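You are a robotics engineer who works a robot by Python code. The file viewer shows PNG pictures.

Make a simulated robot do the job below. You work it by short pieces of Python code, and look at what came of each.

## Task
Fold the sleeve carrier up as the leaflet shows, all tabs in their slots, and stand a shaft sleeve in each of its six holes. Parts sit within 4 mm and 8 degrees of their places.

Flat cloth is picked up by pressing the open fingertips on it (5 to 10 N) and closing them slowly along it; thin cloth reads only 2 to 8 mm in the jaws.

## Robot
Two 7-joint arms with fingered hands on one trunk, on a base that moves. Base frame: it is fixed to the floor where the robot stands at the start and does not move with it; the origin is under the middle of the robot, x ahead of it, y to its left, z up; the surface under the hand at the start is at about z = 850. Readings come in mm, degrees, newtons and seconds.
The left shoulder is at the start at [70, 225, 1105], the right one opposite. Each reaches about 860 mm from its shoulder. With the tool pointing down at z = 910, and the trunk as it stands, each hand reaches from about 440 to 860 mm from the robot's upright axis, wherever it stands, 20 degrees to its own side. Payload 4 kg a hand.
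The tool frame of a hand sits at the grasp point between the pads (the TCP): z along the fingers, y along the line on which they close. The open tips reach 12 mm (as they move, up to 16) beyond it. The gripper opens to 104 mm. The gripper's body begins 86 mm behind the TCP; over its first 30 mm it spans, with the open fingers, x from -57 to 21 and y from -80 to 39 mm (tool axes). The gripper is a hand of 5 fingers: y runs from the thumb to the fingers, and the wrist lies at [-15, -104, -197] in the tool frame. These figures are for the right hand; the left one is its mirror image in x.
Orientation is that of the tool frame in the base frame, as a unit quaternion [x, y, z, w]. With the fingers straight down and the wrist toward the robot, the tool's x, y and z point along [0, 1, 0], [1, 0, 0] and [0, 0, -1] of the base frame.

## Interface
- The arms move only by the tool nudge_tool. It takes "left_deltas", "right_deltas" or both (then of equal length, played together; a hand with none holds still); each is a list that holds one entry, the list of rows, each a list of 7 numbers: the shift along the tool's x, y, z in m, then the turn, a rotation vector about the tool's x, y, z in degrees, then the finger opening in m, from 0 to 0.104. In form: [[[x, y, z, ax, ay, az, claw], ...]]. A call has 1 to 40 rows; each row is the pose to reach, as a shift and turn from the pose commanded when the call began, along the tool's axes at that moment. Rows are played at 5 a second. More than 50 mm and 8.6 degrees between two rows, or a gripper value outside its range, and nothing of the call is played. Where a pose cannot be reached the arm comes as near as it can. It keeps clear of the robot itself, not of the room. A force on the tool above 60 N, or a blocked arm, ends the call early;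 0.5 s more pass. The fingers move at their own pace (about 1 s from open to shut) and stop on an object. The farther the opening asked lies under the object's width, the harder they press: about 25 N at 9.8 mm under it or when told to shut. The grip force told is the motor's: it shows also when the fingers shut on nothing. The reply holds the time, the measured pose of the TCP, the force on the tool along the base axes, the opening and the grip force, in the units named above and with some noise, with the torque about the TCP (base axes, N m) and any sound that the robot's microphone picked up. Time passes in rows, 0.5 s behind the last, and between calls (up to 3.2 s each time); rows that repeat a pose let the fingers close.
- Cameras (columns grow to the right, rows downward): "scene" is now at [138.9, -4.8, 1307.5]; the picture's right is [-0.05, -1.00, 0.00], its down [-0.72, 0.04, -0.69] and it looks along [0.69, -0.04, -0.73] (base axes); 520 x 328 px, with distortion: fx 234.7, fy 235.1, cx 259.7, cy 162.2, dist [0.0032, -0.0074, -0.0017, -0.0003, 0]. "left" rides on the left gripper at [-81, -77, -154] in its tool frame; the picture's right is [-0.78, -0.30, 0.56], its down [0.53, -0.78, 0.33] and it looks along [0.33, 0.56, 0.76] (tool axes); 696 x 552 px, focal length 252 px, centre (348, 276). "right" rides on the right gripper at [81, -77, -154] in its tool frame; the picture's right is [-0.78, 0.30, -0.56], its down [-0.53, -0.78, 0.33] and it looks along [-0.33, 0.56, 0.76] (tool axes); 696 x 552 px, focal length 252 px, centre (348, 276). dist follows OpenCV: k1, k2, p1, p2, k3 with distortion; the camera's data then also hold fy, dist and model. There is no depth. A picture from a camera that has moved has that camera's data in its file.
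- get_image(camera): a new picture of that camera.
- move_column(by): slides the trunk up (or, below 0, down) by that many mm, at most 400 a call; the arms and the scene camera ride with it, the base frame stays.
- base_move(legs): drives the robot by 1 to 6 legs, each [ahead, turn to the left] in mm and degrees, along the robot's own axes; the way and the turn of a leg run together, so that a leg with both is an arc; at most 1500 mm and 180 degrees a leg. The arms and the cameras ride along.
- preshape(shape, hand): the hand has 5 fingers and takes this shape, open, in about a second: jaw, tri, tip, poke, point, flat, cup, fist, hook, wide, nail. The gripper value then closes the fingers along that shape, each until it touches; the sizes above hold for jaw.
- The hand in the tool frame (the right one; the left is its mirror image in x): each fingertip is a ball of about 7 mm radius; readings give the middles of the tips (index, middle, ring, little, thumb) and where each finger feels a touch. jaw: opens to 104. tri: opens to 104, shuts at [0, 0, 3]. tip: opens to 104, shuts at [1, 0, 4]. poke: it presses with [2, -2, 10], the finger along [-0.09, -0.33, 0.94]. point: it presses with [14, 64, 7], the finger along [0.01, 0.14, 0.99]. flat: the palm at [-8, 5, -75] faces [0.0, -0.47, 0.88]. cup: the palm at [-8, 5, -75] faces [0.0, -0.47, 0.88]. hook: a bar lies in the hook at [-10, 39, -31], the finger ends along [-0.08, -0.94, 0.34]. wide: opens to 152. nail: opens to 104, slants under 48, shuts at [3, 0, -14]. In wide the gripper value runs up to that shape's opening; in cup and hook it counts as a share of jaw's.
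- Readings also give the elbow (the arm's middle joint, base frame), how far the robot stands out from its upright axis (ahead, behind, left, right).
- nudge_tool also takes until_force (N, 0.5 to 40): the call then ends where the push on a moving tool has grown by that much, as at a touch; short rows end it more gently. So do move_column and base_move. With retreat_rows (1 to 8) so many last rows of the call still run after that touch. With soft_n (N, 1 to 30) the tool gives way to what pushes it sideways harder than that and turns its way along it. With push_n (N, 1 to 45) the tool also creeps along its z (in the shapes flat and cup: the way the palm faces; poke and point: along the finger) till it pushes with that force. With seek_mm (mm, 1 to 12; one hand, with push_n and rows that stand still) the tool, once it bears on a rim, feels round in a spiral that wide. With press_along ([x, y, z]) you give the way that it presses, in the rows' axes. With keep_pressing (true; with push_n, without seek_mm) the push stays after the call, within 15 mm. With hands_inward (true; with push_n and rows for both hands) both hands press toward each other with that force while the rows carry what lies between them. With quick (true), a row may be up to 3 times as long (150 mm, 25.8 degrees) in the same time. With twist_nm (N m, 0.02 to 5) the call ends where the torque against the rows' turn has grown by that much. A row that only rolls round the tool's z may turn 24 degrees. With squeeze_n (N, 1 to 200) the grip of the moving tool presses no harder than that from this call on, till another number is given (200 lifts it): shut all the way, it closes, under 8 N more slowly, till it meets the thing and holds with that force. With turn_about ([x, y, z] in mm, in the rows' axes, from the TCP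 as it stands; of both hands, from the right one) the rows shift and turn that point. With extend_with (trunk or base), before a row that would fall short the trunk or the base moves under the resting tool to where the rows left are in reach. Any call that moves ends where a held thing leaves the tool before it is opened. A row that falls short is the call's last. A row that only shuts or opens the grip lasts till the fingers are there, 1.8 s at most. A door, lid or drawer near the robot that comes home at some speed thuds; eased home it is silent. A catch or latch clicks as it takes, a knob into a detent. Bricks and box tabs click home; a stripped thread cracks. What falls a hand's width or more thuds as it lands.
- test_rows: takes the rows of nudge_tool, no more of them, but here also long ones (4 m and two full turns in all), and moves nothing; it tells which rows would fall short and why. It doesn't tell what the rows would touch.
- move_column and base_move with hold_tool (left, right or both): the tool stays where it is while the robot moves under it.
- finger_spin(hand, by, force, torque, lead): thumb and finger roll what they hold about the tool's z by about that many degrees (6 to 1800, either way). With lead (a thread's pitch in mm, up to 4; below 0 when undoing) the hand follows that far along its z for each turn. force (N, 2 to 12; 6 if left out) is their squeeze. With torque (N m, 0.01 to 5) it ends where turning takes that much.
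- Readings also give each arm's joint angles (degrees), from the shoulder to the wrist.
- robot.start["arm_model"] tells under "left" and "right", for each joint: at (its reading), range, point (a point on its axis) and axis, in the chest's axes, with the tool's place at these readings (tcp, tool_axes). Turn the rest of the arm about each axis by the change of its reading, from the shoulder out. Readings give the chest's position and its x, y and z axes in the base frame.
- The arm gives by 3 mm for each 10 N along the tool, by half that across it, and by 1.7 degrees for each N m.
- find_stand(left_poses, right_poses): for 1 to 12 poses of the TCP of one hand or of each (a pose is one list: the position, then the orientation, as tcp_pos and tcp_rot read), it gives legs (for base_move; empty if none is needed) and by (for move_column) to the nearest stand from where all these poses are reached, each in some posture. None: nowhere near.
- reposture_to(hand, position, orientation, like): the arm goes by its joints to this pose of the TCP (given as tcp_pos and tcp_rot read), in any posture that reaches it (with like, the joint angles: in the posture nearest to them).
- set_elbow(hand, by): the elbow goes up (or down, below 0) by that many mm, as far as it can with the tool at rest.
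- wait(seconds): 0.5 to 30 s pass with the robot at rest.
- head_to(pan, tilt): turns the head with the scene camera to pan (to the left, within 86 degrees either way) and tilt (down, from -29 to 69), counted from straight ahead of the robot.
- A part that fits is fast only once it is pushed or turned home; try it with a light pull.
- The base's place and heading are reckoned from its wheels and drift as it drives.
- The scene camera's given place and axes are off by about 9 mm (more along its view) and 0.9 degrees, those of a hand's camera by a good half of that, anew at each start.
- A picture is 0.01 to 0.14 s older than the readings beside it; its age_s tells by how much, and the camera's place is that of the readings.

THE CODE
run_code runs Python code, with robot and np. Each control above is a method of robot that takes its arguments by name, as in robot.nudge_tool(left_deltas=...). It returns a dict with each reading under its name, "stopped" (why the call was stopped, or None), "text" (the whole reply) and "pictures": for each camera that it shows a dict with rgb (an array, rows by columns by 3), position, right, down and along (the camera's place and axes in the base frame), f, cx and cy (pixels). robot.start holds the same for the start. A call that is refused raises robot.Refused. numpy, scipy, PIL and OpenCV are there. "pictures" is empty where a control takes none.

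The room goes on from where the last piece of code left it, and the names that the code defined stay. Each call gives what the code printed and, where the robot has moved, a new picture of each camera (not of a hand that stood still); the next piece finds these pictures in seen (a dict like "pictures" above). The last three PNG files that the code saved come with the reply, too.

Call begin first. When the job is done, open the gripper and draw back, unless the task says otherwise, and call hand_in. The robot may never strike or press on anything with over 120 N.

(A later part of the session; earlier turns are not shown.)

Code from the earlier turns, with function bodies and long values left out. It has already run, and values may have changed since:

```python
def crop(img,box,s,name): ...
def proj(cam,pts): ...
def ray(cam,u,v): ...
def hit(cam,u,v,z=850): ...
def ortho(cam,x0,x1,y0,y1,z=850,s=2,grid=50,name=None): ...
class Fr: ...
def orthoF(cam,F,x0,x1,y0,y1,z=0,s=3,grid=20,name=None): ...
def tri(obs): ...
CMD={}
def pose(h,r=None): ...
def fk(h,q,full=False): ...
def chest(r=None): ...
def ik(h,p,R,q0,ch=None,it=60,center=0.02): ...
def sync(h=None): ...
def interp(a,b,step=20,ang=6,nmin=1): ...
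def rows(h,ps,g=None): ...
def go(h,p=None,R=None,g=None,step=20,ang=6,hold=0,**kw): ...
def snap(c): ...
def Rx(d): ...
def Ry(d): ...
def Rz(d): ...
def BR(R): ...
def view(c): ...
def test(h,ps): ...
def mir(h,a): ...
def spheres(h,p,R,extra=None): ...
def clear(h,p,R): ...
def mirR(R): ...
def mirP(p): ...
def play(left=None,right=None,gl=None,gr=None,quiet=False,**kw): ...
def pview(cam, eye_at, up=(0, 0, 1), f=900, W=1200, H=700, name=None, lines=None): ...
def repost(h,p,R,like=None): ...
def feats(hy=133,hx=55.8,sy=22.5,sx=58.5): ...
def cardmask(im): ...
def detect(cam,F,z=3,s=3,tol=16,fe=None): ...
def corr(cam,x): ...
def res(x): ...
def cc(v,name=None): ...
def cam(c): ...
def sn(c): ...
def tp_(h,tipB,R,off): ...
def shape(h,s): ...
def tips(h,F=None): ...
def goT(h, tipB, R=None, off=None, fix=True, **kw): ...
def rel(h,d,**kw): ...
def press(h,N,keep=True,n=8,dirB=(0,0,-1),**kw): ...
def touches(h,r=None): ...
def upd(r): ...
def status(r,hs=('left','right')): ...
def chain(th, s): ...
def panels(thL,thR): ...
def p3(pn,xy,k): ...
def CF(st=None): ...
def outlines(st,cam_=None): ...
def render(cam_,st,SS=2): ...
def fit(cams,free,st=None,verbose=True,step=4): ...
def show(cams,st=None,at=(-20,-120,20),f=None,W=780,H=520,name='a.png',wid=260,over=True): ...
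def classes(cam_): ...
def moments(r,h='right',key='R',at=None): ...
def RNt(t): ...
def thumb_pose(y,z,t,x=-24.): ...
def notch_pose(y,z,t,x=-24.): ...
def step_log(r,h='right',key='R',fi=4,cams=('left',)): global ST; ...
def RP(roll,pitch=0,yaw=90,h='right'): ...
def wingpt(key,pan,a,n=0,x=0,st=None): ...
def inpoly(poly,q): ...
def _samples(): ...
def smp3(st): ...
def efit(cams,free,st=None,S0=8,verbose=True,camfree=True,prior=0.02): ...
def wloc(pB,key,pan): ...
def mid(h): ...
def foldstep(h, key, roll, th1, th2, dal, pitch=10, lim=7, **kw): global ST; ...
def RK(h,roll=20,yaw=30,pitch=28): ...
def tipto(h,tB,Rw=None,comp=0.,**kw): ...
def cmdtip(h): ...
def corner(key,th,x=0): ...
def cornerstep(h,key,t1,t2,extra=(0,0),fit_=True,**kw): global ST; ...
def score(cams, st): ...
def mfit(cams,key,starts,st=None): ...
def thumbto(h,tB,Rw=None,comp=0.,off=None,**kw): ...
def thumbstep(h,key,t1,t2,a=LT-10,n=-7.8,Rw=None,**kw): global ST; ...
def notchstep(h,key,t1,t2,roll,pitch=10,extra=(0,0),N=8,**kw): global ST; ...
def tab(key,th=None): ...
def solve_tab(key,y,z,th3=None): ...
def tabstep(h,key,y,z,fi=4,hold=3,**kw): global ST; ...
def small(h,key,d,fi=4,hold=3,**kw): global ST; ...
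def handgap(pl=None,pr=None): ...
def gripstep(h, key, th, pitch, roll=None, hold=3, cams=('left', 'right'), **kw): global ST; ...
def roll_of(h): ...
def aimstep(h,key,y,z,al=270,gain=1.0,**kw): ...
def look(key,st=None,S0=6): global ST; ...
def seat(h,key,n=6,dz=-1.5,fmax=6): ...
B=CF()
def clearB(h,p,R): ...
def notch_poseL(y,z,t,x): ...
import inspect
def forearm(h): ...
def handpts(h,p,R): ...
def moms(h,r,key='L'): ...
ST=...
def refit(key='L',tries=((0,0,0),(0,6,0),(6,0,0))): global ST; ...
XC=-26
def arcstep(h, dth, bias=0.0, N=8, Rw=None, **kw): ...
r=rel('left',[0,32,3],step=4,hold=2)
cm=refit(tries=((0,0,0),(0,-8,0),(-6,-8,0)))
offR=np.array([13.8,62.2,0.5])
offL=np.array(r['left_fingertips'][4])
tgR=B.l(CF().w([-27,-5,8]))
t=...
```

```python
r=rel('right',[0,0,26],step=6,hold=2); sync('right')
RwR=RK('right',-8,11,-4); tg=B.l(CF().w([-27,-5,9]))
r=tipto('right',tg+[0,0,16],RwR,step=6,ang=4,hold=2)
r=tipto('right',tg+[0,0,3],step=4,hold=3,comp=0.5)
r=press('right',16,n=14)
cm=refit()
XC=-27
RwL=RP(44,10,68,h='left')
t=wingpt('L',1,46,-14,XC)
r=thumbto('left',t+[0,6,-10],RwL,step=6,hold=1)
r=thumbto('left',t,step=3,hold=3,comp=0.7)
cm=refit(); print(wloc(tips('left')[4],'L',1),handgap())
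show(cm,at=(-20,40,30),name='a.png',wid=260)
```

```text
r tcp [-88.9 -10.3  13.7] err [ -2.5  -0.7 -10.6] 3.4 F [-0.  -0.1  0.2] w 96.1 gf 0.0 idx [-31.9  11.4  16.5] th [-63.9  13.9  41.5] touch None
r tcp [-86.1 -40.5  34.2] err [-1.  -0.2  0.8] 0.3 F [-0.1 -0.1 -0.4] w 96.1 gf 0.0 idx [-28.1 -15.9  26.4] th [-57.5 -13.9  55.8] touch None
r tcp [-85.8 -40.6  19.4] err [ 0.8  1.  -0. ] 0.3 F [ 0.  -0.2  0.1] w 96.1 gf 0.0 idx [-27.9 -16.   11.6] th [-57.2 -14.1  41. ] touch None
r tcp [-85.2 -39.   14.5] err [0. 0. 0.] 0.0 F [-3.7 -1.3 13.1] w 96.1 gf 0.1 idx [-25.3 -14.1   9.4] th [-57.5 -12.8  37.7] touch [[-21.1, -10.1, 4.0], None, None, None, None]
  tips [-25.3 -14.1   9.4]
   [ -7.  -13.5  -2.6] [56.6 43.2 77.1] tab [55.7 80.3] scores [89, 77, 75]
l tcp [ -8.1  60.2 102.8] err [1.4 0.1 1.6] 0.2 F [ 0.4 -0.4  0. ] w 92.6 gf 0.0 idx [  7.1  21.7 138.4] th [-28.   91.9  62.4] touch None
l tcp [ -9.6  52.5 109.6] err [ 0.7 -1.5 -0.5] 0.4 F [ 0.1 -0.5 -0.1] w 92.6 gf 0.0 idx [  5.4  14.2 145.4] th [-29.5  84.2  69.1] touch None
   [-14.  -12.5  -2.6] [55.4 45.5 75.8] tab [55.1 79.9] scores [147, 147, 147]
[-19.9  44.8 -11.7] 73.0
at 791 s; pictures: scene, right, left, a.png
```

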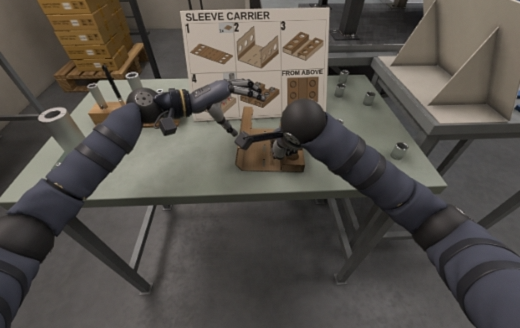

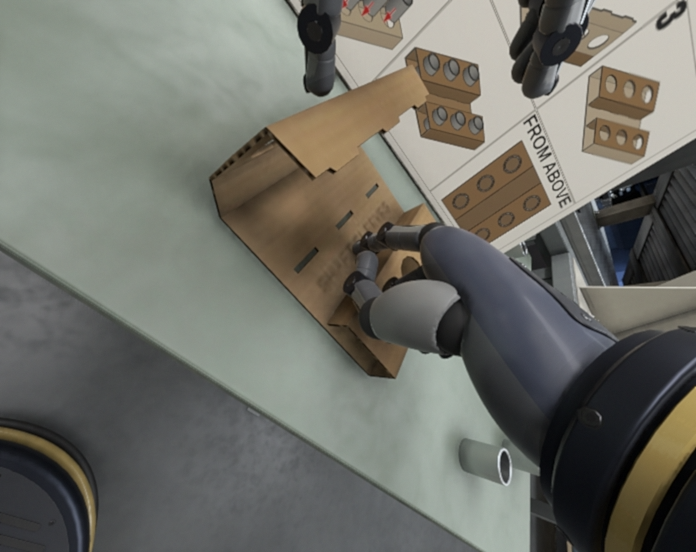

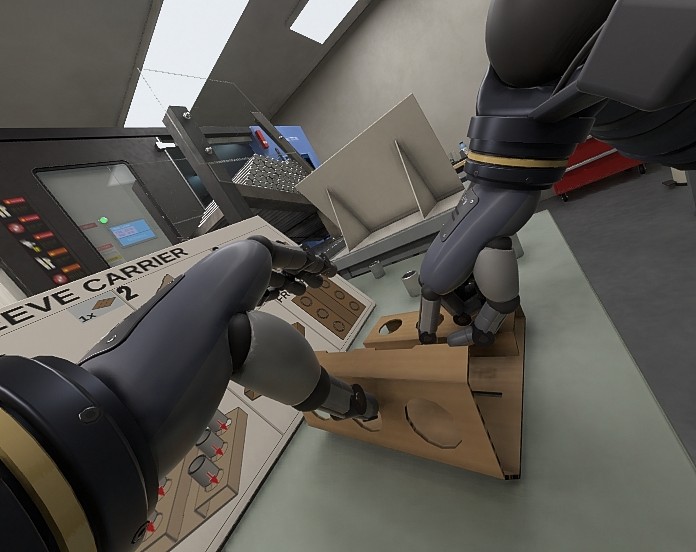

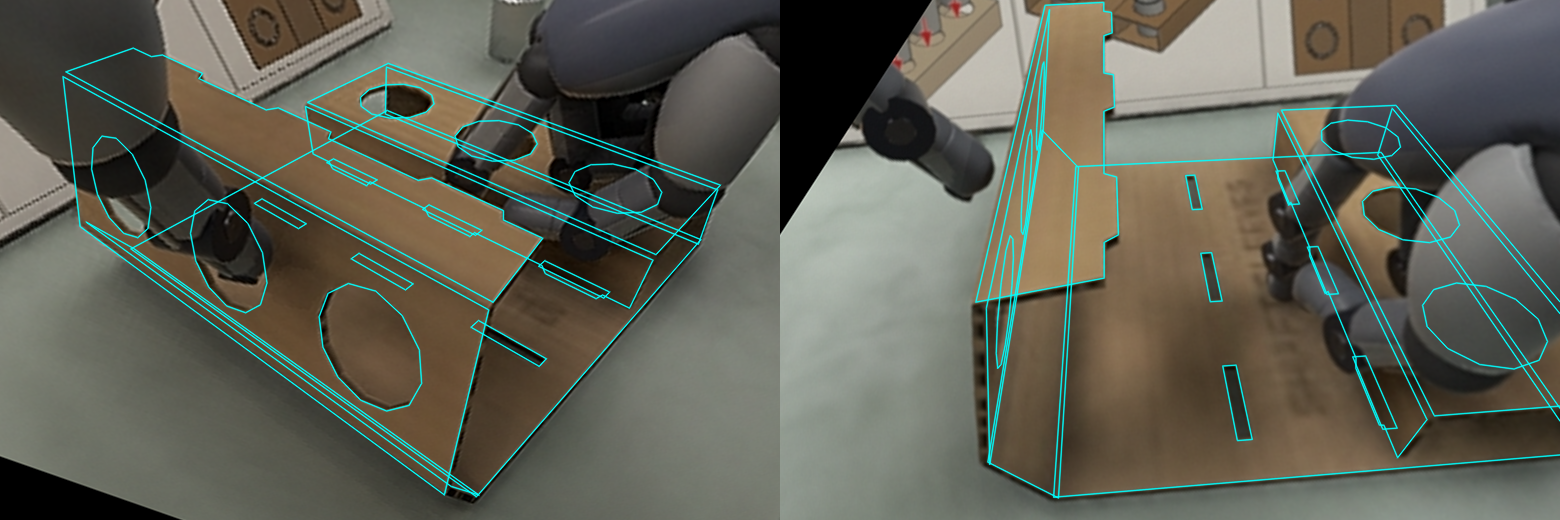

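```python
XC=-27
r=thumbstep('left','L',55.4,46,a=46,n=-10)
for t2 in [62,78,92]:
    r=thumbstep('left','L',55.4,t2,a=46,n=-7.5)
    cm=refit(tries=((0,0,0),(0,8,0),(0,16,0))); moms('left',r); print(handgap())
    if np.linalg.norm(r['left_mean force'])>7: break
status(r,['right'])
show(cm,at=(-20,40,30),name='a.png',wid=260)
```

```text
l tcp [-16.   50.5 109.4] err [ 1.  -0.6 -1.1] 0.4 F [0.  0.3 0.3] w 92.6 gf 0.0 idx [ -1.   12.2 145.2] th [-35.8  82.2  68.9] touch None
  aim 55.4 46 c [-13.6 -12.2  -2.7] angles [55.5 45.3 76.8] thumb on T [-26.6  45.1  -9.1] index on I [ 11.4  60.1 -64.2]
l tcp [-16.8  37.2 108.5] err [0.5 1.4 0.5] 0.2 F [0.2 1.1 0.5] w 94.8 gf 0.0 idx [ -1.8  -1.3 144.1] th [-35.8  69.1  69.2] touch [None, None, None, None, [-36.8, 63.5, 65.5]]
  aim 55.4 62 c [-13.7 -12.9  -2.5] angles [56.  59.4 76.9] thumb on T [-25.6  46.7  -9.3] index on I [ 11.5  40.1 -80.4]
   [-13.7 -12.9  -2.5] [56.  59.4 77. ] tab [42.  68.4] scores [170, 170, 148]
   contact [-26.4  45.7  -2.6] M [75, 57]
54.0
l tcp [-19.6  22.  101.4] err [-0.7 -0.1  1. ] 0.1 F [-0.1  2.   1.6] w 93.4 gf 0.0 idx [ -4.5 -16.5 137. ] th [-40.4  53.7  61.3] touch [None, None, None, None, [-43.1, 51.2, 55.0]]
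  aim 55.4 78 c [-13.9 -12.3  -2.5] angles [56.1 78.3 77.2] thumb on T [-29.3  46.8  -6.9] index on I [  9.6  10.  -92.3]
   [-14.  -12.3  -2.5] [56.1 78.3 77.2] tab [30.  49.3] scores [169, 169, 165]
   contact [-31.9  44.   -0.7] M [131, 111]
40.0
l tcp [-16.7  16.3  94.5] err [0.5 1.  1. ] 0.1 F [-0.4  1.8  1.5] w 89.1 gf 0.1 idx [ -1.6 -22.2 130. ] th [-36.2  48.4  57.1] touch [None, None, None, None, [-40.2, 45.3, 48.7]]
  aim 55.4 92 c [-13.1 -12.4  -2.6] angles [56.4 92.1 77.8] thumb on T [-25.8  45.6 -11.9] index on I [ 11.9 -19.  -92.1]
   [-13.1 -12.3  -2.6] [56.5 92.1 77.9] tab [25.5 33.1] scores [159, 159, 159]
   contact [-29.7  44.   -3. ] M [119, 101]
34.0
r tcp [-85.  -39.   14.6] err [ 0.2 -0.   0.1] 0.1 F [-3.3 -2.3 15.5] w 0.1 gf 0.0 idx [-25.  -15.2   9.3] th [-57.3 -12.9  37.7] touch [[-21.1, -10.5, 3.0], None, None, None, None]
at 800 s; pictures: scene, left, a.png
```

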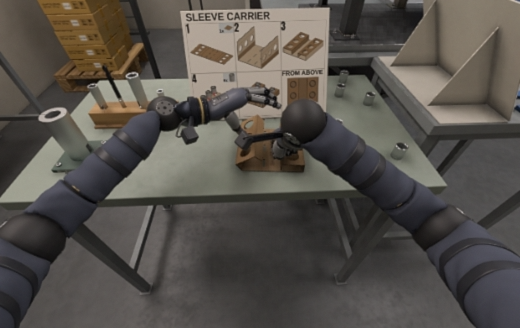

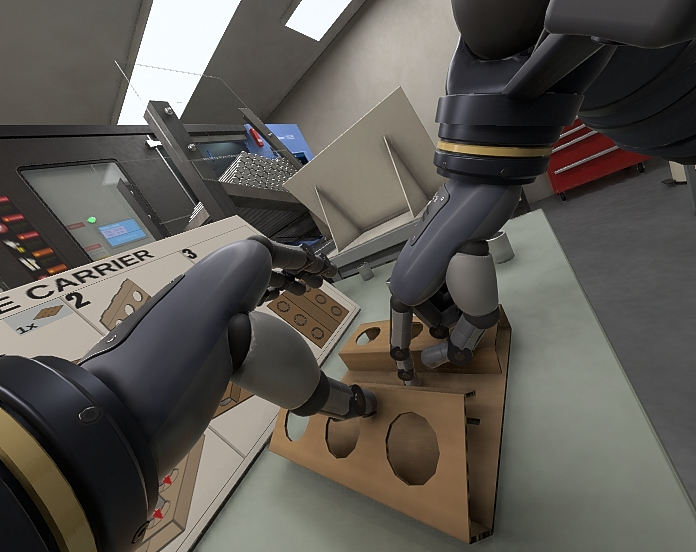

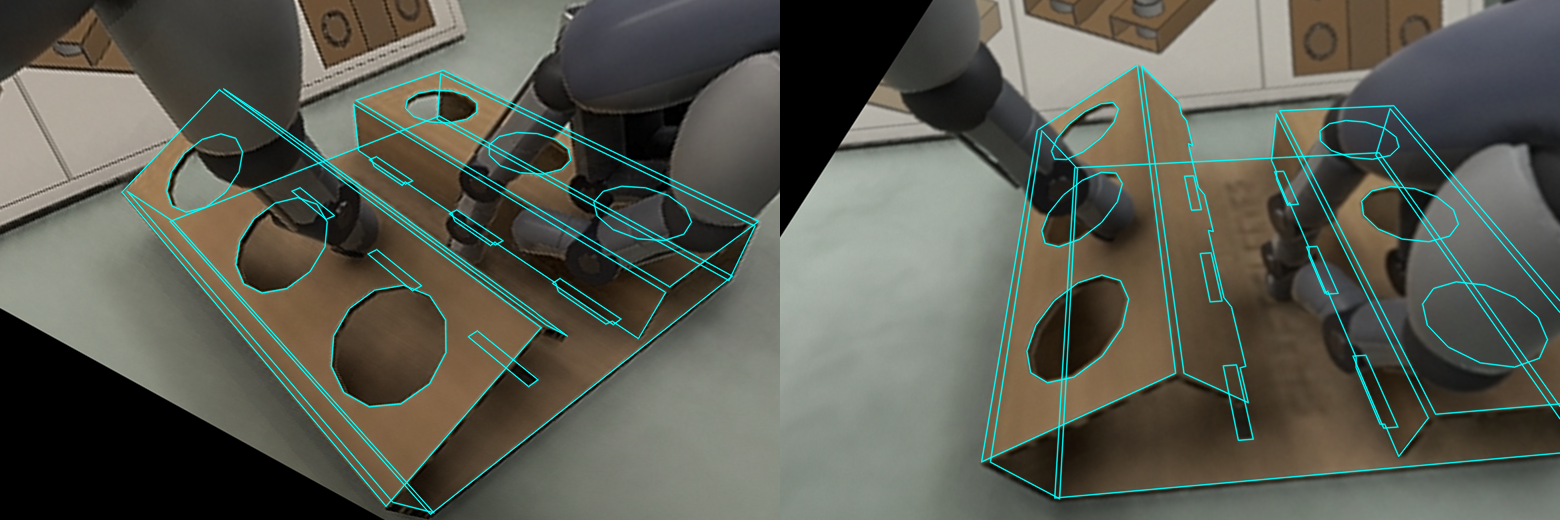

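```python
def pushT(t2):
    # move the commanded thumb by the change of the contact point
    loc=wloc(tips('left')[4],'L',1); st=dict(ST,L=np.array([ST['L'][0],t2,ST['L'][2]]))
    d=wingpt('L',1,loc[1],loc[2],loc[0],st)-wingpt('L',1,loc[1],loc[2],loc[0])
    return rel('left',d,step=1.2,hold=3)
for t2 in [102,108,111]:
    r=pushT(t2)
    cm=refit(tries=((0,0,0),(0,6,0),(0,11,0))); moms('left',r); print(handgap())
    if np.linalg.norm(r['left_mean force'])>7 or tab('L')[1]<12: break
show(cm,at=(-20,40,30),name='a.png',wid=260)
```

```text
l tcp [-16.9  10.6  88.3] err [0.5 0.6 0.9] 0.3 F [0.1 1.9 1.2] w 89.1 gf 0.1 idx [ -1.8 -28.1 123.7] th [-35.5  41.2  49.9] touch [None, None, None, None, [-40.8, 39.8, 42.1]]
   [-13.6 -12.2  -2.6] [ 56.9 101.2  78.2] tab [24.8 21.9] scores [154, 154, 154]
   contact [-29.6  45.5  -2. ] M [108, 84]
29.0
l tcp [-16.6   8.5  83.1] err [1.  1.4 0.6] 0.1 F [-0.   1.5  1.9] w 90.8 gf 0.1 idx [ -1.4 -30.1 118.6] th [-36.3  37.8  46.6] touch [None, None, None, None, [-40.7, 36.6, 37.3]]
   [-12.9 -12.2  -2.6] [ 57.  109.5  77.8] tab [25.5 12.1] scores [163, 163, 163]
   contact [-30.   46.7  -3.2] M [110, 104]
27.0
l tcp [-19.5   6.2  81.5] err [-1.9 -0.3  0.1] 0.2 F [0.6 0.8 1.4] w 90.7 gf 0.1 idx [ -4.4 -32.4 117. ] th [-39.2  35.5  45. ] touch [None, None, None, None, [-43.6, 33.1, 35.6]]
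   [-13.9 -11.3  -2.6] [ 56.9 110.9  77.6] tab [25.7 10.7] scores [166, 166, 166]
   contact [-31.6  50.7  -1.6] M [77, 81]
26.0
at 806 s; pictures: scene, left, a.png
```

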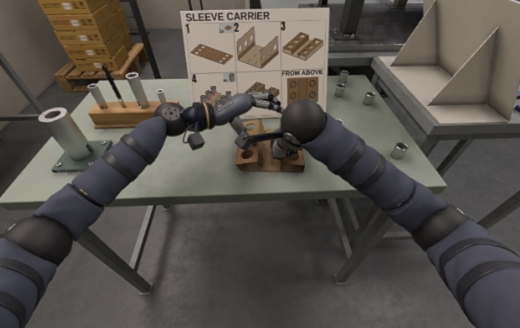

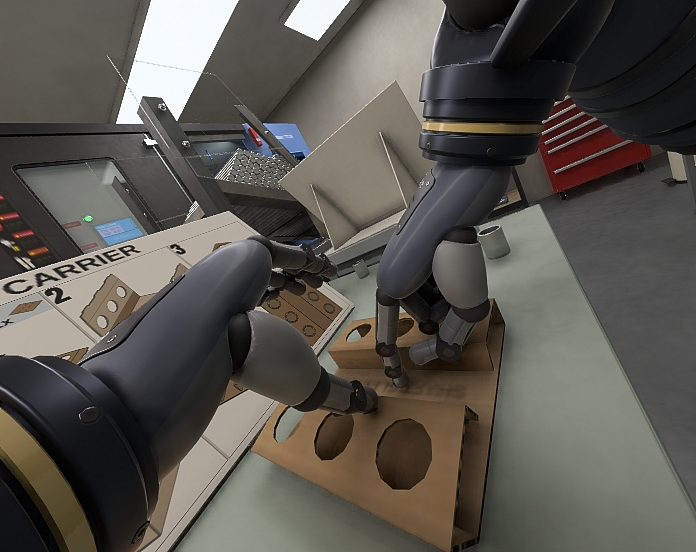

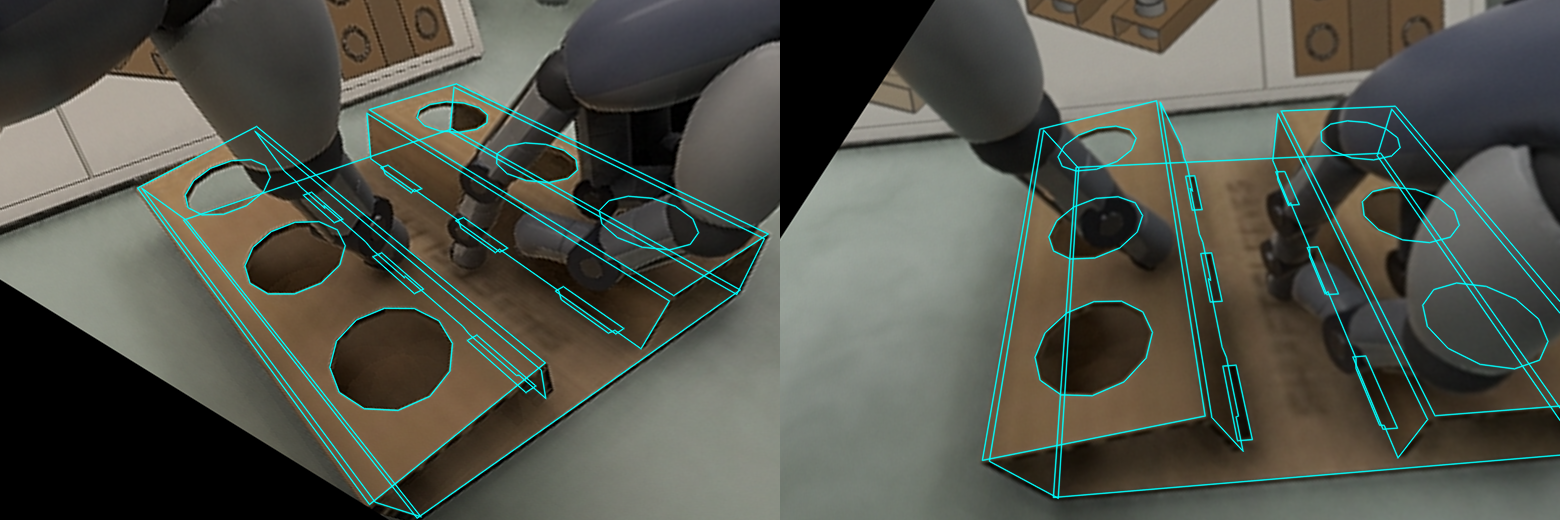

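```python
loc=wloc(tips('left')[4],'L',1); p0,R0=CMD['left']; ps=[]
for t2 in np.linspace(108,72,13):
    st=dict(ST,L=np.array([ST['L'][0],t2,ST['L'][2]]))
    ps.append((p0+B.R@(wingpt('L',1,loc[1],loc[2],loc[0],st)-wingpt('L',1,loc[1],loc[2],loc[0])),R0))
r=play(left=ps+[ps[-1]]*2); sync('left')
cm=refit(tries=((0,-24,0),(0,-18,0),(0,-30,0)))
XC=-14
t=wingpt('L',0,21,-8,XC); print(t)
r=thumbto('left',[t[0],t[1]+18,55],step=8,g=0.072,hold=4)
r=thumbto('left',[t[0],t[1]+14,t[2]],step=5,hold=3,comp=0.7)
cm=refit(); print(wloc(tips('left')[4],'L',0),handgap(),forearm('left'),clearB('left',*CMD['left']))
show(cm,at=(-20,40,30),name='a.png',wid=260)
```

```text
l tcp [-13.5  30.3 105.8] err [ 3.  -0.2 -0. ] 0.2 F [0.1 0.2 0.3] w 94.7 gf 0.2 idx [  1.7  -8.2 141.4] th [-33.5  62.2  66.1] touch None
   [-13.5 -12.2  -2.5] [56.4 80.9 77.4] tab [28.6 46.1] scores [167, 167, 167]
[-23.3  84.6  14.6]
l tcp [-7.  69.9 96.3] err [-3.8 -0.7  1.6] 0.1 F [ 0.2 -0.   0.3] w 71.9 gf 0.0 idx [  3.8  38.  123.7] th [-23.2  95.3  64.1] touch None
l tcp [-6.4 74.5 46.7] err [-2.   0.8  1.1] 0.1 F [ 0.2  0.2 -0.1] w 71.9 gf 0.0 idx [ 4.4 42.6 74.1] th [-22.6  99.9  14.5] touch None
   [-13.4 -11.8  -2.6] [55.8 81.4 76.8] tab [28.8 46.3] scores [171, 171, 171]
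[-14.2  29.4 -20.1] 99.0 (array([-66., 280., 112.]), array([-345.,  403.,   67.]), np.float64(131.0)) {'table': np.float64(53.0), 'post': np.float64(135.0), 'leaflet': np.float64(119.0)}
at 814 s; pictures: scene, left, a.png
```

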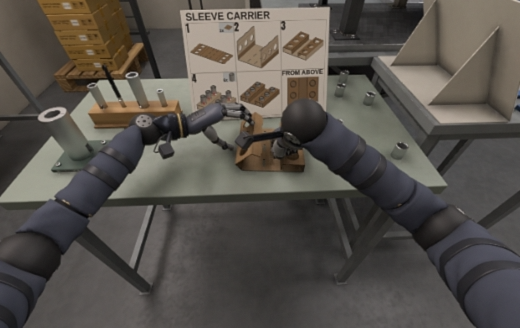

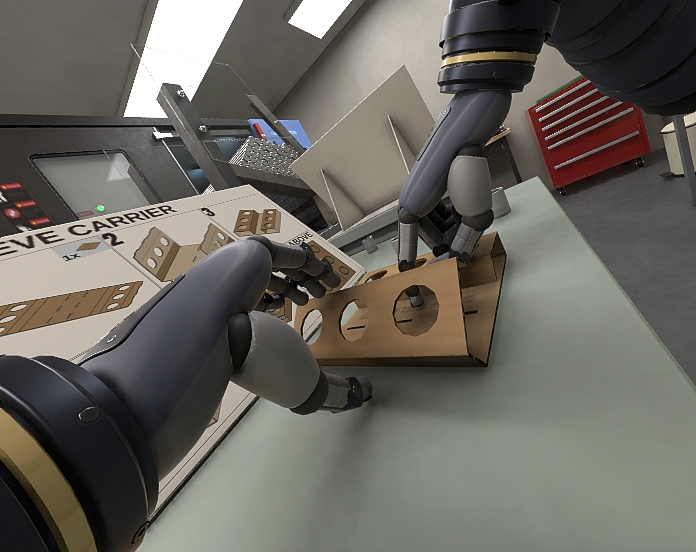

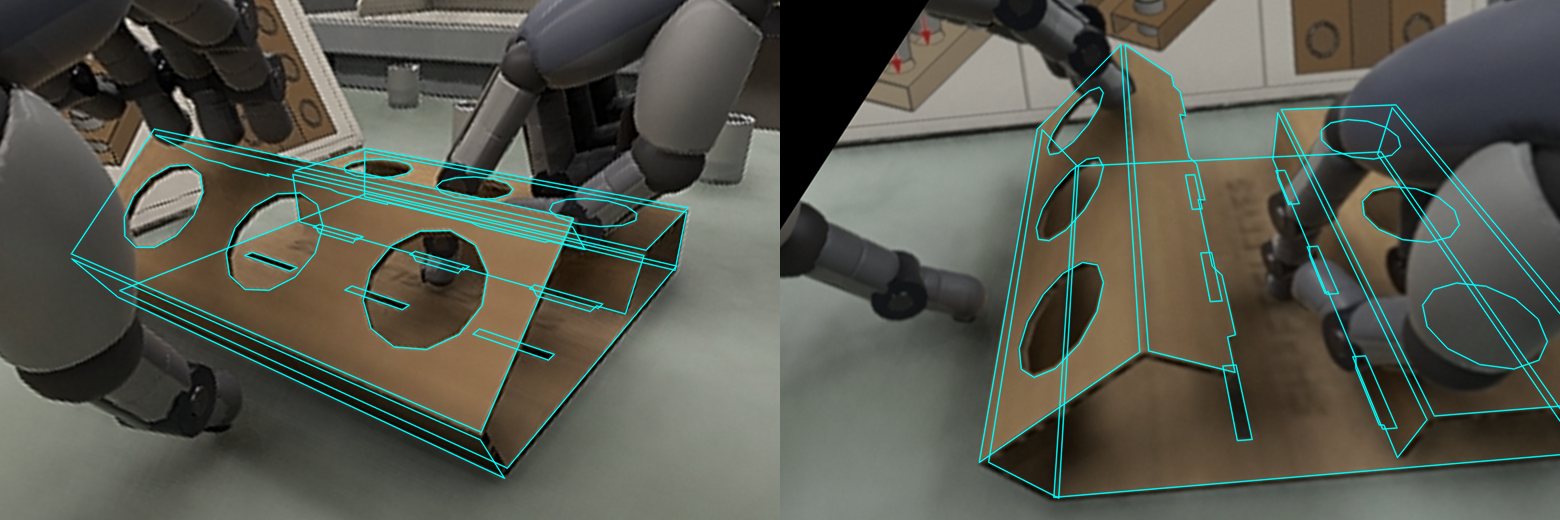

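```python
t=wingpt('L',0,22,-7.5,XC)
r=thumbto('left',t,step=2,hold=3,comp=0.7)
cm=refit(); print('   ball on A',wloc(tips('left')[4],'L',0)); moms('left',r)
for k in range(4):
    r=arcstep('left',9,bias=2.5 if k<2 else 0.5)
    cm=refit(tries=((0,0,0),(6,0,0),(11,0,0))); print('   ball on A',wloc(tips('left')[4],'L',0)); moms('left',r); status(r,['right'])
    if np.linalg.norm(r['left_mean force'])>14 or ST['L'][0]>76: break
show(cm,at=(-20,40,30),name='a.png',wid=260)
```

```text
l tcp [-6.3 59.7 47.2] err [-0.9  0.3  0.3] 0.2 F [ 0.2  0.6 -0.2] w 72.0 gf 0.1 idx [ 4.5 27.7 74.7] th [-22.5  85.   15. ] touch [None, None, None, None, [-22.2, 78.9, 18.7]]
   [-13.  -12.7  -2.5] [55.9 81.3 77.2] tab [28.8 46.1] scores [169, 169, 168]
   ball on A [-13.8  22.   -8.3]
   contact [-13.2  -1.9   4.2] M [13, -3]
l tcp [-8.2 56.5 48.5] err [-2.6  2.  -1.2] 0.3 F [ 0.5  4.  -2.3] w 70.7 gf 0.0 idx [ 2.5 24.5 75.8] th [-23.5  83.6  15.2] touch [None, None, None, None, [-23.8, 79.0, 18.7]]
   [-13.  -12.2  -2.5] [55.9 81.1 76.7] tab [28.8 46.6] scores [168, 168, 168]
   ball on A [-14.7  21.   -6.6]
   contact [-14.8  -1.5   4.5] M [98, -22]
r tcp [-84.9 -40.   13.3] err [ 0.3 -1.  -1.2] 0.0 F [-3.  -1.4 16.6] w 95.8 gf 0.0 idx [-26.3 -15.8   8.6] th [-57.2 -13.8  36.5] touch [[-22.2, -10.5, 2.6], None, None, None, None]
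l tcp [-6.6 54.4 47.3] err [-0.8  4.7 -4.9] 0.4 F [ 0.7  7.6 -6. ] w 70.6 gf 0.1 idx [ 4.1 22.3 74.6] th [-22.9  80.4  14.4] touch [None, None, None, None, [-22.6, 75.7, 16.9]]
   [-12.4 -15.1  -2.5] [57.9 81.  77.3] tab [27.5 44.7] scores [168, 168, 168]
   ball on A [-14.6  20.   -7.6]
   contact [-14.1  -3.2   6. ] M [191, -59]
r tcp [-83.6 -40.6  13.8] err [ 1.5 -1.6 -0.7] 0.4 F [-2.3 -3.8 16.6] w 95.8 gf 0.1 idx [-24.6 -17.    8.6] th [-55.9 -14.6  37. ] touch [[-20.1, -12.4, 2.9], None, None, None, None]
l tcp [-6.4 50.3 50.9] err [-0.4  3.3 -3.8] 0.4 F [ 0.6  8.2 -6.3] w 72.5 gf 0.2 idx [ 4.4 18.2 78.1] th [-21.7  75.2  18.2] touch [None, None, None, None, [-22.2, 71.0, 20.0]]
   [-11.8 -14.9  -2.5] [68.5 81.8 77.1] tab [20.2 33.9] scores [167, 167, 167]
   ball on A [-13.8  19.8  -4.7]
   contact [-14.1  -1.    6. ] M [198, -60]
r tcp [-83.8 -41.8  13.5] err [ 1.4 -2.8 -1. ] 0.6 F [-2.4 -5.5 17. ] w 0.0 gf 0.0 idx [-23.4 -17.8   8.1] th [-55.9 -15.9  36.7] touch [[-20.1, -13.9, 3.6], None, None, None, None]
l tcp [-7.2 47.4 51.7] err [-1.1  3.7 -4.7] 0.5 F [-0.2  7.7 -6.3] w 72.0 gf 0.0 idx [ 3.5 15.2 78.9] th [-23.6  73.7  18.4] touch [None, None, None, None, [-23.3, 68.8, 19.8]]
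   [-10.6 -17.5  -1.9] [70.8 81.3 77.4] tab [19.1 31.9] scores [169, 169, 169]
   ball on A [-16.   20.1  -6.5]
   contact [-15.6  -2.3   5.8] M [191, -53]
r tcp [-84.3 -40.5  13.2] err [ 0.9 -1.5 -1.3] 0.7 F [-0.9 -5.  16.2] w 0.0 gf 0.0 idx [-23.5 -15.6   7.7] th [-56.4 -14.6  36.4] touch [[-19.4, -11.6, 2.5], None, None, None, None]
at 827 s; pictures: scene, left, a.png
```

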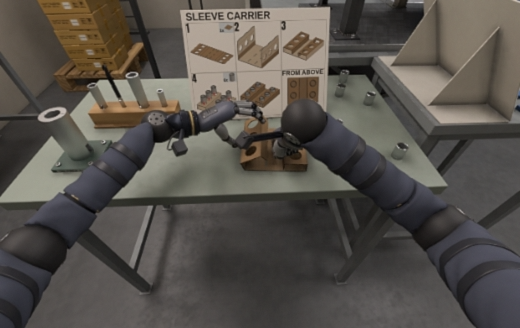

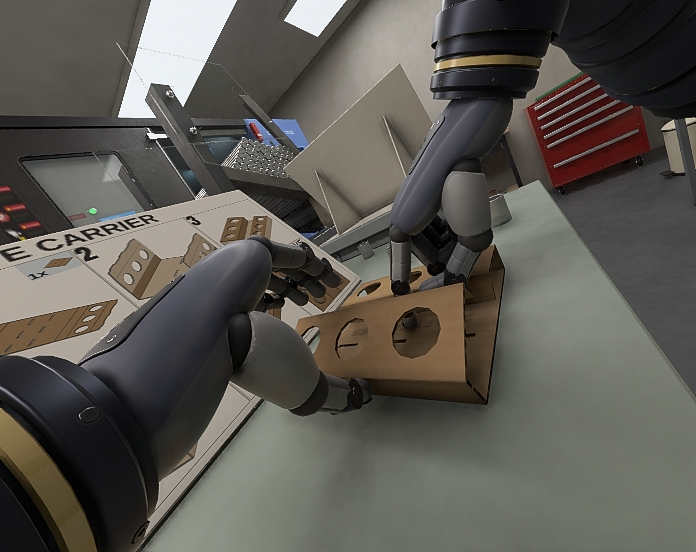

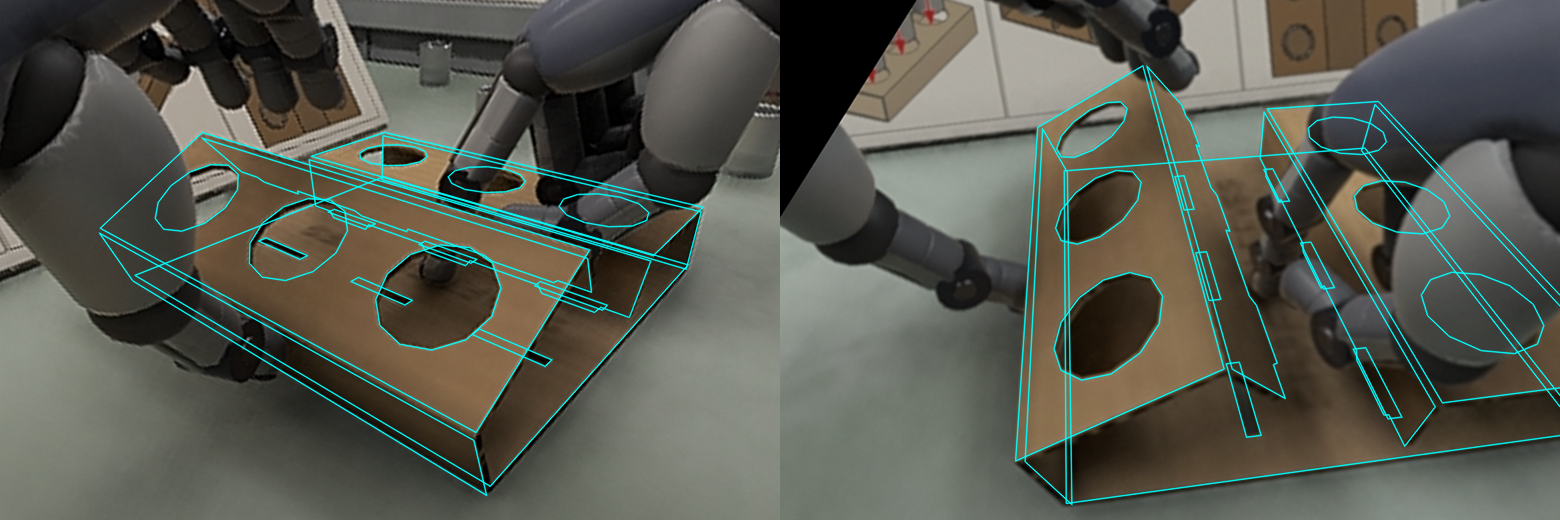

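```python
r=rel('left',[0,14,-4],step=2,hold=2); sync('left')
cm=refit(tries=((0,0,0),(-4,0,0)))
t=wingpt('L',0,24,-7.5,XC); print(t)
r=thumbto('left',t+[0,5,0],step=2,hold=3,comp=0.7)
r=thumbto('left',t+[0,-1,0],step=1.5,hold=3,comp=0.7)
for k in range(5):
    r=rel('left',[0,-3.5,0.3],step=0.8,hold=3)
    cm=refit(tries=((0,0,0),(6,0,0),(11,0,0))); print('   ball on A',wloc(tips('left')[4],'L',0)); moms('left',r)
    if np.linalg.norm(r['left_mean force'])>14 or ST['L'][0]>83: break
status(r,['right'])
show(cm,at=(-20,30,30),name='a.png',wid=260)
```

```text
l tcp [-7.  55.9 53. ] err [-0.9 -1.8  0.6] 0.3 F [ 0.   0.6 -0.7] w 67.5 gf 0.0 idx [ 3.7 24.  80.5] th [-21.8  78.   23.1] touch None
   [-10.8 -17.9  -1.8] [70.8 81.2 77.3] tab [19.  32.1] scores [173, 173]
[-21.9  75.5  21.7]
l tcp [-6.9 59.4 51.8] err [0.2 1.  0.1] 0.3 F [ 0.   0.  -0.1] w 70.1 gf 0.0 idx [ 3.9 27.4 79.2] th [-22.5  84.7  19.6] touch None
l tcp [-7.5 50.4 52.8] err [-0.8  1.9 -1.1] 0.3 F [0.  0.1 0. ] w 75.1 gf 0.1 idx [ 3.4 18.5 80.2] th [-23.7  76.2  19.1] touch [None, None, None, None, [-23.7, 69.1, 20.8]]
l tcp [-7.1 49.3 53.7] err [-0.5  4.3 -0.5] 0.4 F [-0.   3.  -1.2] w 69.6 gf 0.1 idx [ 3.7 17.3 81. ] th [-23.4  76.4  20.8] touch [None, None, None, None, [-22.6, 69.6, 23.5]]
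   [-11.2 -18.2  -1.8] [70.5 82.  76.8] tab [18.9 31.6] scores [170, 170, 170]
   ball on A [-15.3  23.6  -8.9]
   contact [-14.2  -1.8   1.9] M [77, -7]
l tcp [-7.8 47.3 51.7] err [-1.2  5.8 -2.8] 0.5 F [-0.2  5.8 -1.9] w 71.2 gf 0.1 idx [ 3.1 15.3 79. ] th [-23.4  73.   18.4] touch [None, None, None, None, [-23.5, 68.8, 20.6]]
   [-11.1 -18.6  -1.6] [70.6 81.6 76.9] tab [19.  31.9] scores [169, 169, 169]
   ball on A [-14.9  20.4  -6.9]
   contact [-14.9  -2.9   4.6] M [129, -31]
l tcp [-6.9 43.8 53.9] err [-0.3  5.8 -0.9] 0.7 F [-1.3  9.1 -2.2] w 71.0 gf 0.0 idx [ 3.9 11.6 81. ] th [-22.3  70.4  21.8] touch [None, None, None, None, [-21.9, 64.9, 23.2]]
   [-12.2 -20.8  -2.6] [74.8 81.3 77.2] tab [17.  27.9] scores [170, 170, 170]
   ball on A [-14.2  22.9  -6.9]
   contact [-13.6  -1.7   2.9] M [214, -30]
l tcp [-8.1 40.3 53.1] err [-1.4  5.7 -2. ] 0.9 F [-2.   9.7 -2.2] w 72.2 gf 0.1 idx [ 2.7  8.  80.1] th [-23.4  67.   21. ] touch [None, None, None, None, [-23.0, 60.6, 21.5]]
   [-12.1 -20.7  -2.7] [85.1 82.4 76.4] tab [13.2 15.4] scores [164, 164, 164]
   ball on A [-15.4  20.2  -7.4]
   contact [-14.7  -1.8   5.7] M [200, -56]
r tcp [-83.2 -41.3  14.7] err [ 2.  -2.3  0.2] 1.0 F [ 0.1 -6.3 16.5] w 0.1 gf 0.2 idx [-24.6 -17.9   8.6] th [-55.1 -15.5  37.9] touch [[-21.1, -13.4, 3.3], None, None, None, None]
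at 842 s; pictures: scene, left, a.png
```

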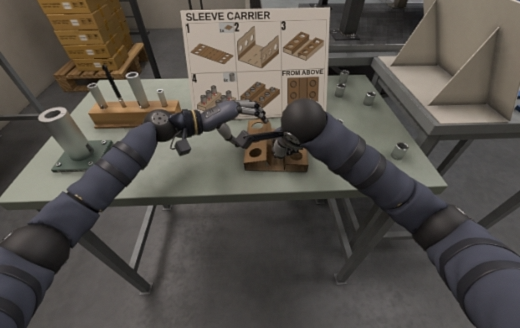

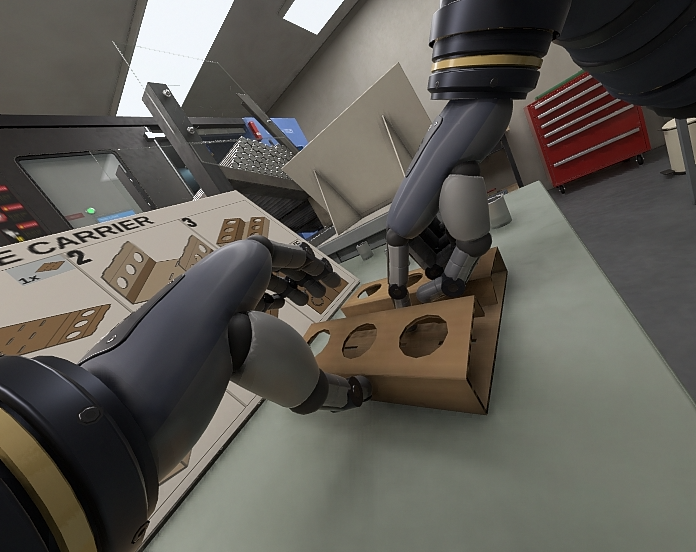

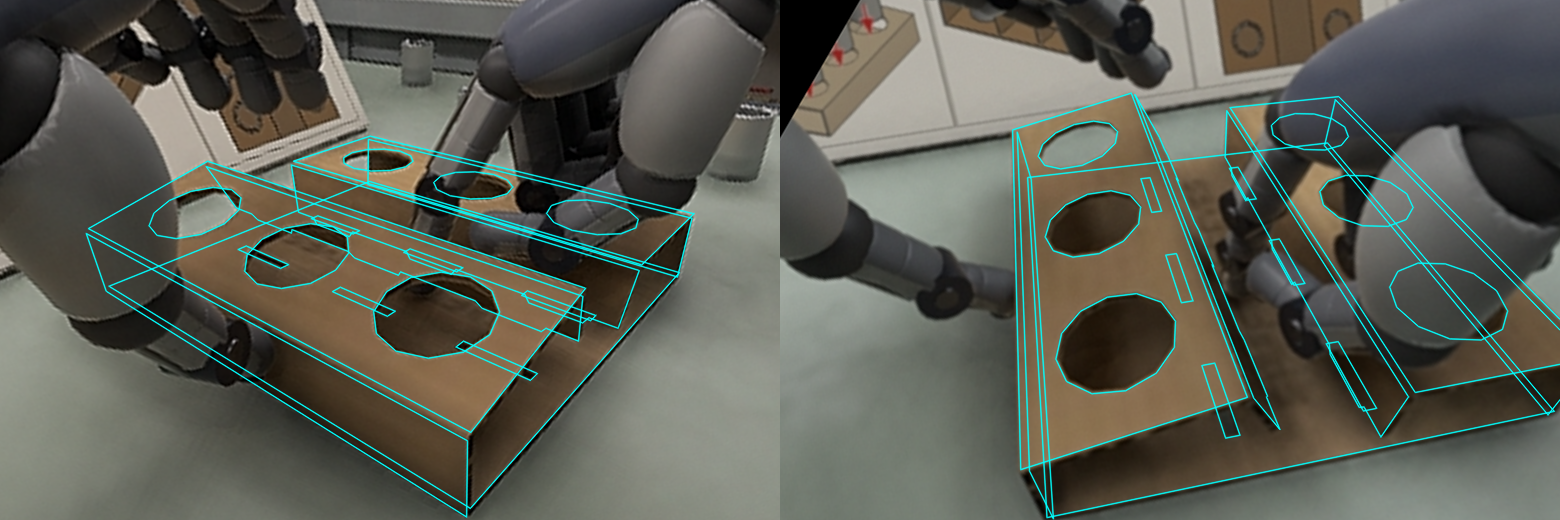

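```python
for k in range(5):
    r=rel('left',[0,-1.0,0],step=0.34,hold=3)
    cm=refit(tries=((0,0,0),(4,0,0))); moms('left',r)
    if np.linalg.norm(r['left_mean force'])>14 or ST['L'][0]>88.3: break
status(r,['right'])
r=rel('left',[0,20,1],step=2,hold=2); sync('left')
cm=refit(tries=((0,0,0),(-4,0,0)))
show(cm,at=(-20,30,30),name='a.png',wid=260)
```

```text
l tcp [-7.8 40.  53.1] err [-1.2  6.5 -2. ] 0.8 F [-1.7  9.5 -2. ] w 71.6 gf 0.2 idx [ 3.1  7.8 80.2] th [-23.2  66.6  21. ] touch [None, None, None, None, [-23.8, 60.3, 20.9]]
   [-12.4 -20.5  -2.7] [85.6 82.2 76.2] tab [12.9 15.1] scores [164, 164]
   contact [-15.2  -1.6   6.3] M [188, -61]
l tcp [-6.5 39.2 53.4] err [ 0.1  6.6 -1.7] 0.7 F [-1.1  9.4 -2.3] w 70.8 gf 0.1 idx [ 4.3  7.  80.5] th [-21.9  65.8  21.3] touch [None, None, None, None, [-22.1, 59.7, 20.6]]
   [-12.1 -20.2  -2.7] [88.8 81.4 76.5] tab [12.2 12.3] scores [162, 162]
   contact [-13.7  -2.    6.6] M [183, -63]
r tcp [-83.7 -40.9  14.6] err [ 1.5 -1.9  0.1] 0.9 F [-1.  -6.6 16.3] w 0.0 gf 0.1 idx [-24.8 -17.1   8.1] th [-55.8 -15.1  37.8] touch [[-20.9, -13.6, 4.4], None, None, None, None]
l tcp [-9.6 55.1 56.1] err [-3.   2.5  0. ] 0.3 F [-0.4  0.1  0.4] w 70.1 gf 0.0 idx [ 1.2 23.1 83.5] th [-25.   81.4  23.7] touch None
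   [-12.6 -20.   -2.7] [88.7 81.6 76.7] tab [12.3 12.1] scores [169, 169]
at 848 s; pictures: scene, left, a.png
```

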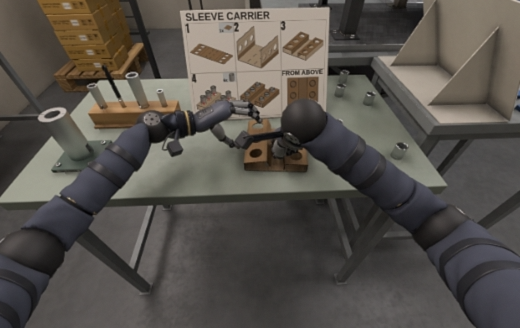

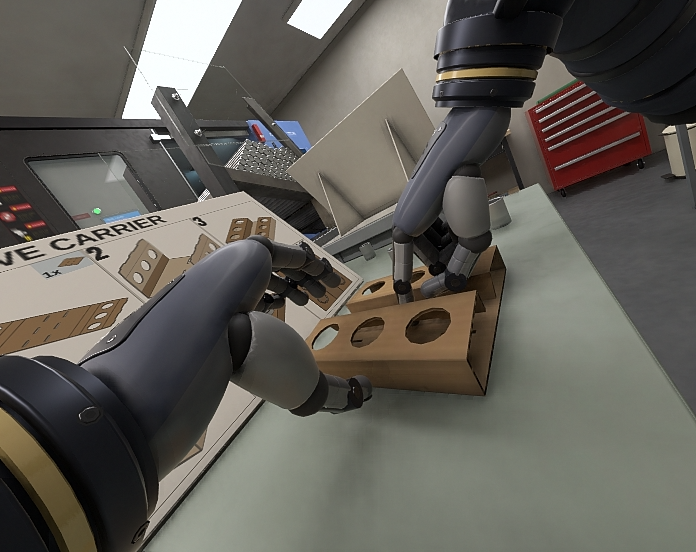

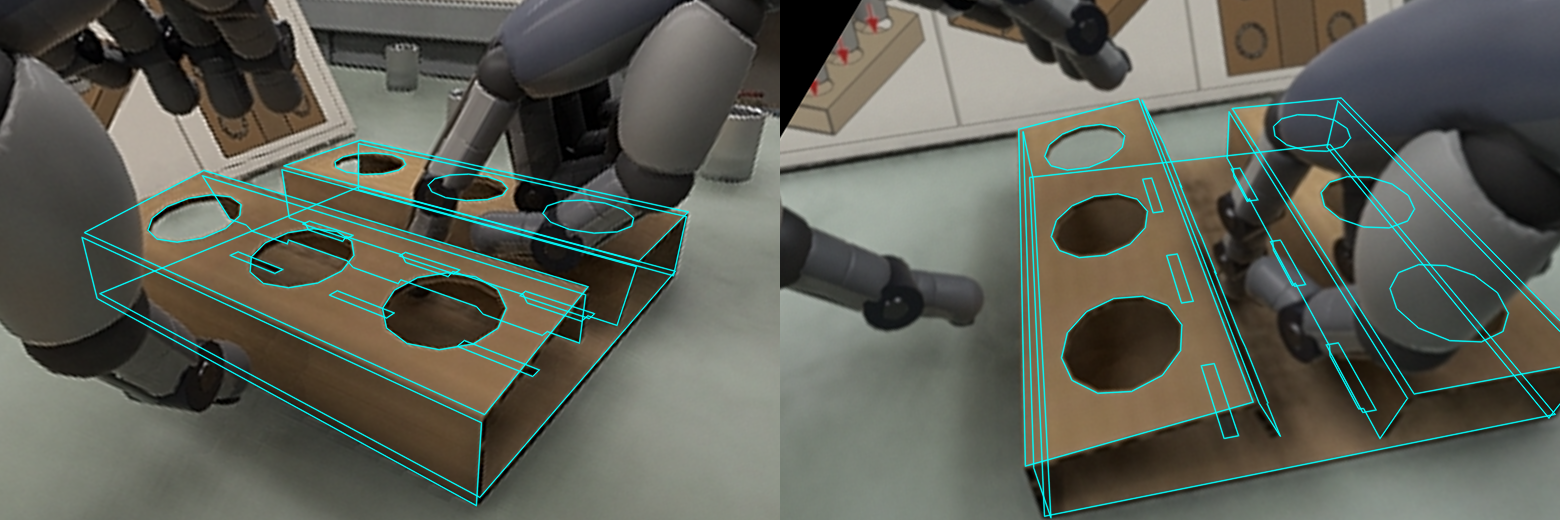

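```python
r=rel('left',[0,25,60],step=10,hold=1)
sync('right')
r=rel('right',[0,0,12],step=1.5,hold=2); sync('right')
r=rel('right',[0,-3,50],step=6,hold=2)
cm=refit()
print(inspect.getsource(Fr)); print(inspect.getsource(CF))
show(cm,at=(-20,0,30),name='a.png',wid=280)
```

```text
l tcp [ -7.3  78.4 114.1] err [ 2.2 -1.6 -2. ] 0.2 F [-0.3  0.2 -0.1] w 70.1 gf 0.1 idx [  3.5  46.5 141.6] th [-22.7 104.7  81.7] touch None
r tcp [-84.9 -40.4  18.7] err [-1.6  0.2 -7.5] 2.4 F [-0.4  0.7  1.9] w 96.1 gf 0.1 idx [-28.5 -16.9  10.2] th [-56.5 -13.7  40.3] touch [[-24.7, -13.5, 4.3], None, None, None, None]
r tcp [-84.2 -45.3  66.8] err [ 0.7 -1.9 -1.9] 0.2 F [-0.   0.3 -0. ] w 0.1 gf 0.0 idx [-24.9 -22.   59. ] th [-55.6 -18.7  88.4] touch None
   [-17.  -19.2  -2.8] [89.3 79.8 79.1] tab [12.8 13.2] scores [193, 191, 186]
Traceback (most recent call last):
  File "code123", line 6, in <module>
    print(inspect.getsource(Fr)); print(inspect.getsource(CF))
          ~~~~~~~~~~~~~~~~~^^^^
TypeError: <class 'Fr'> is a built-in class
at 855 s; pictures: scene, right, left
```

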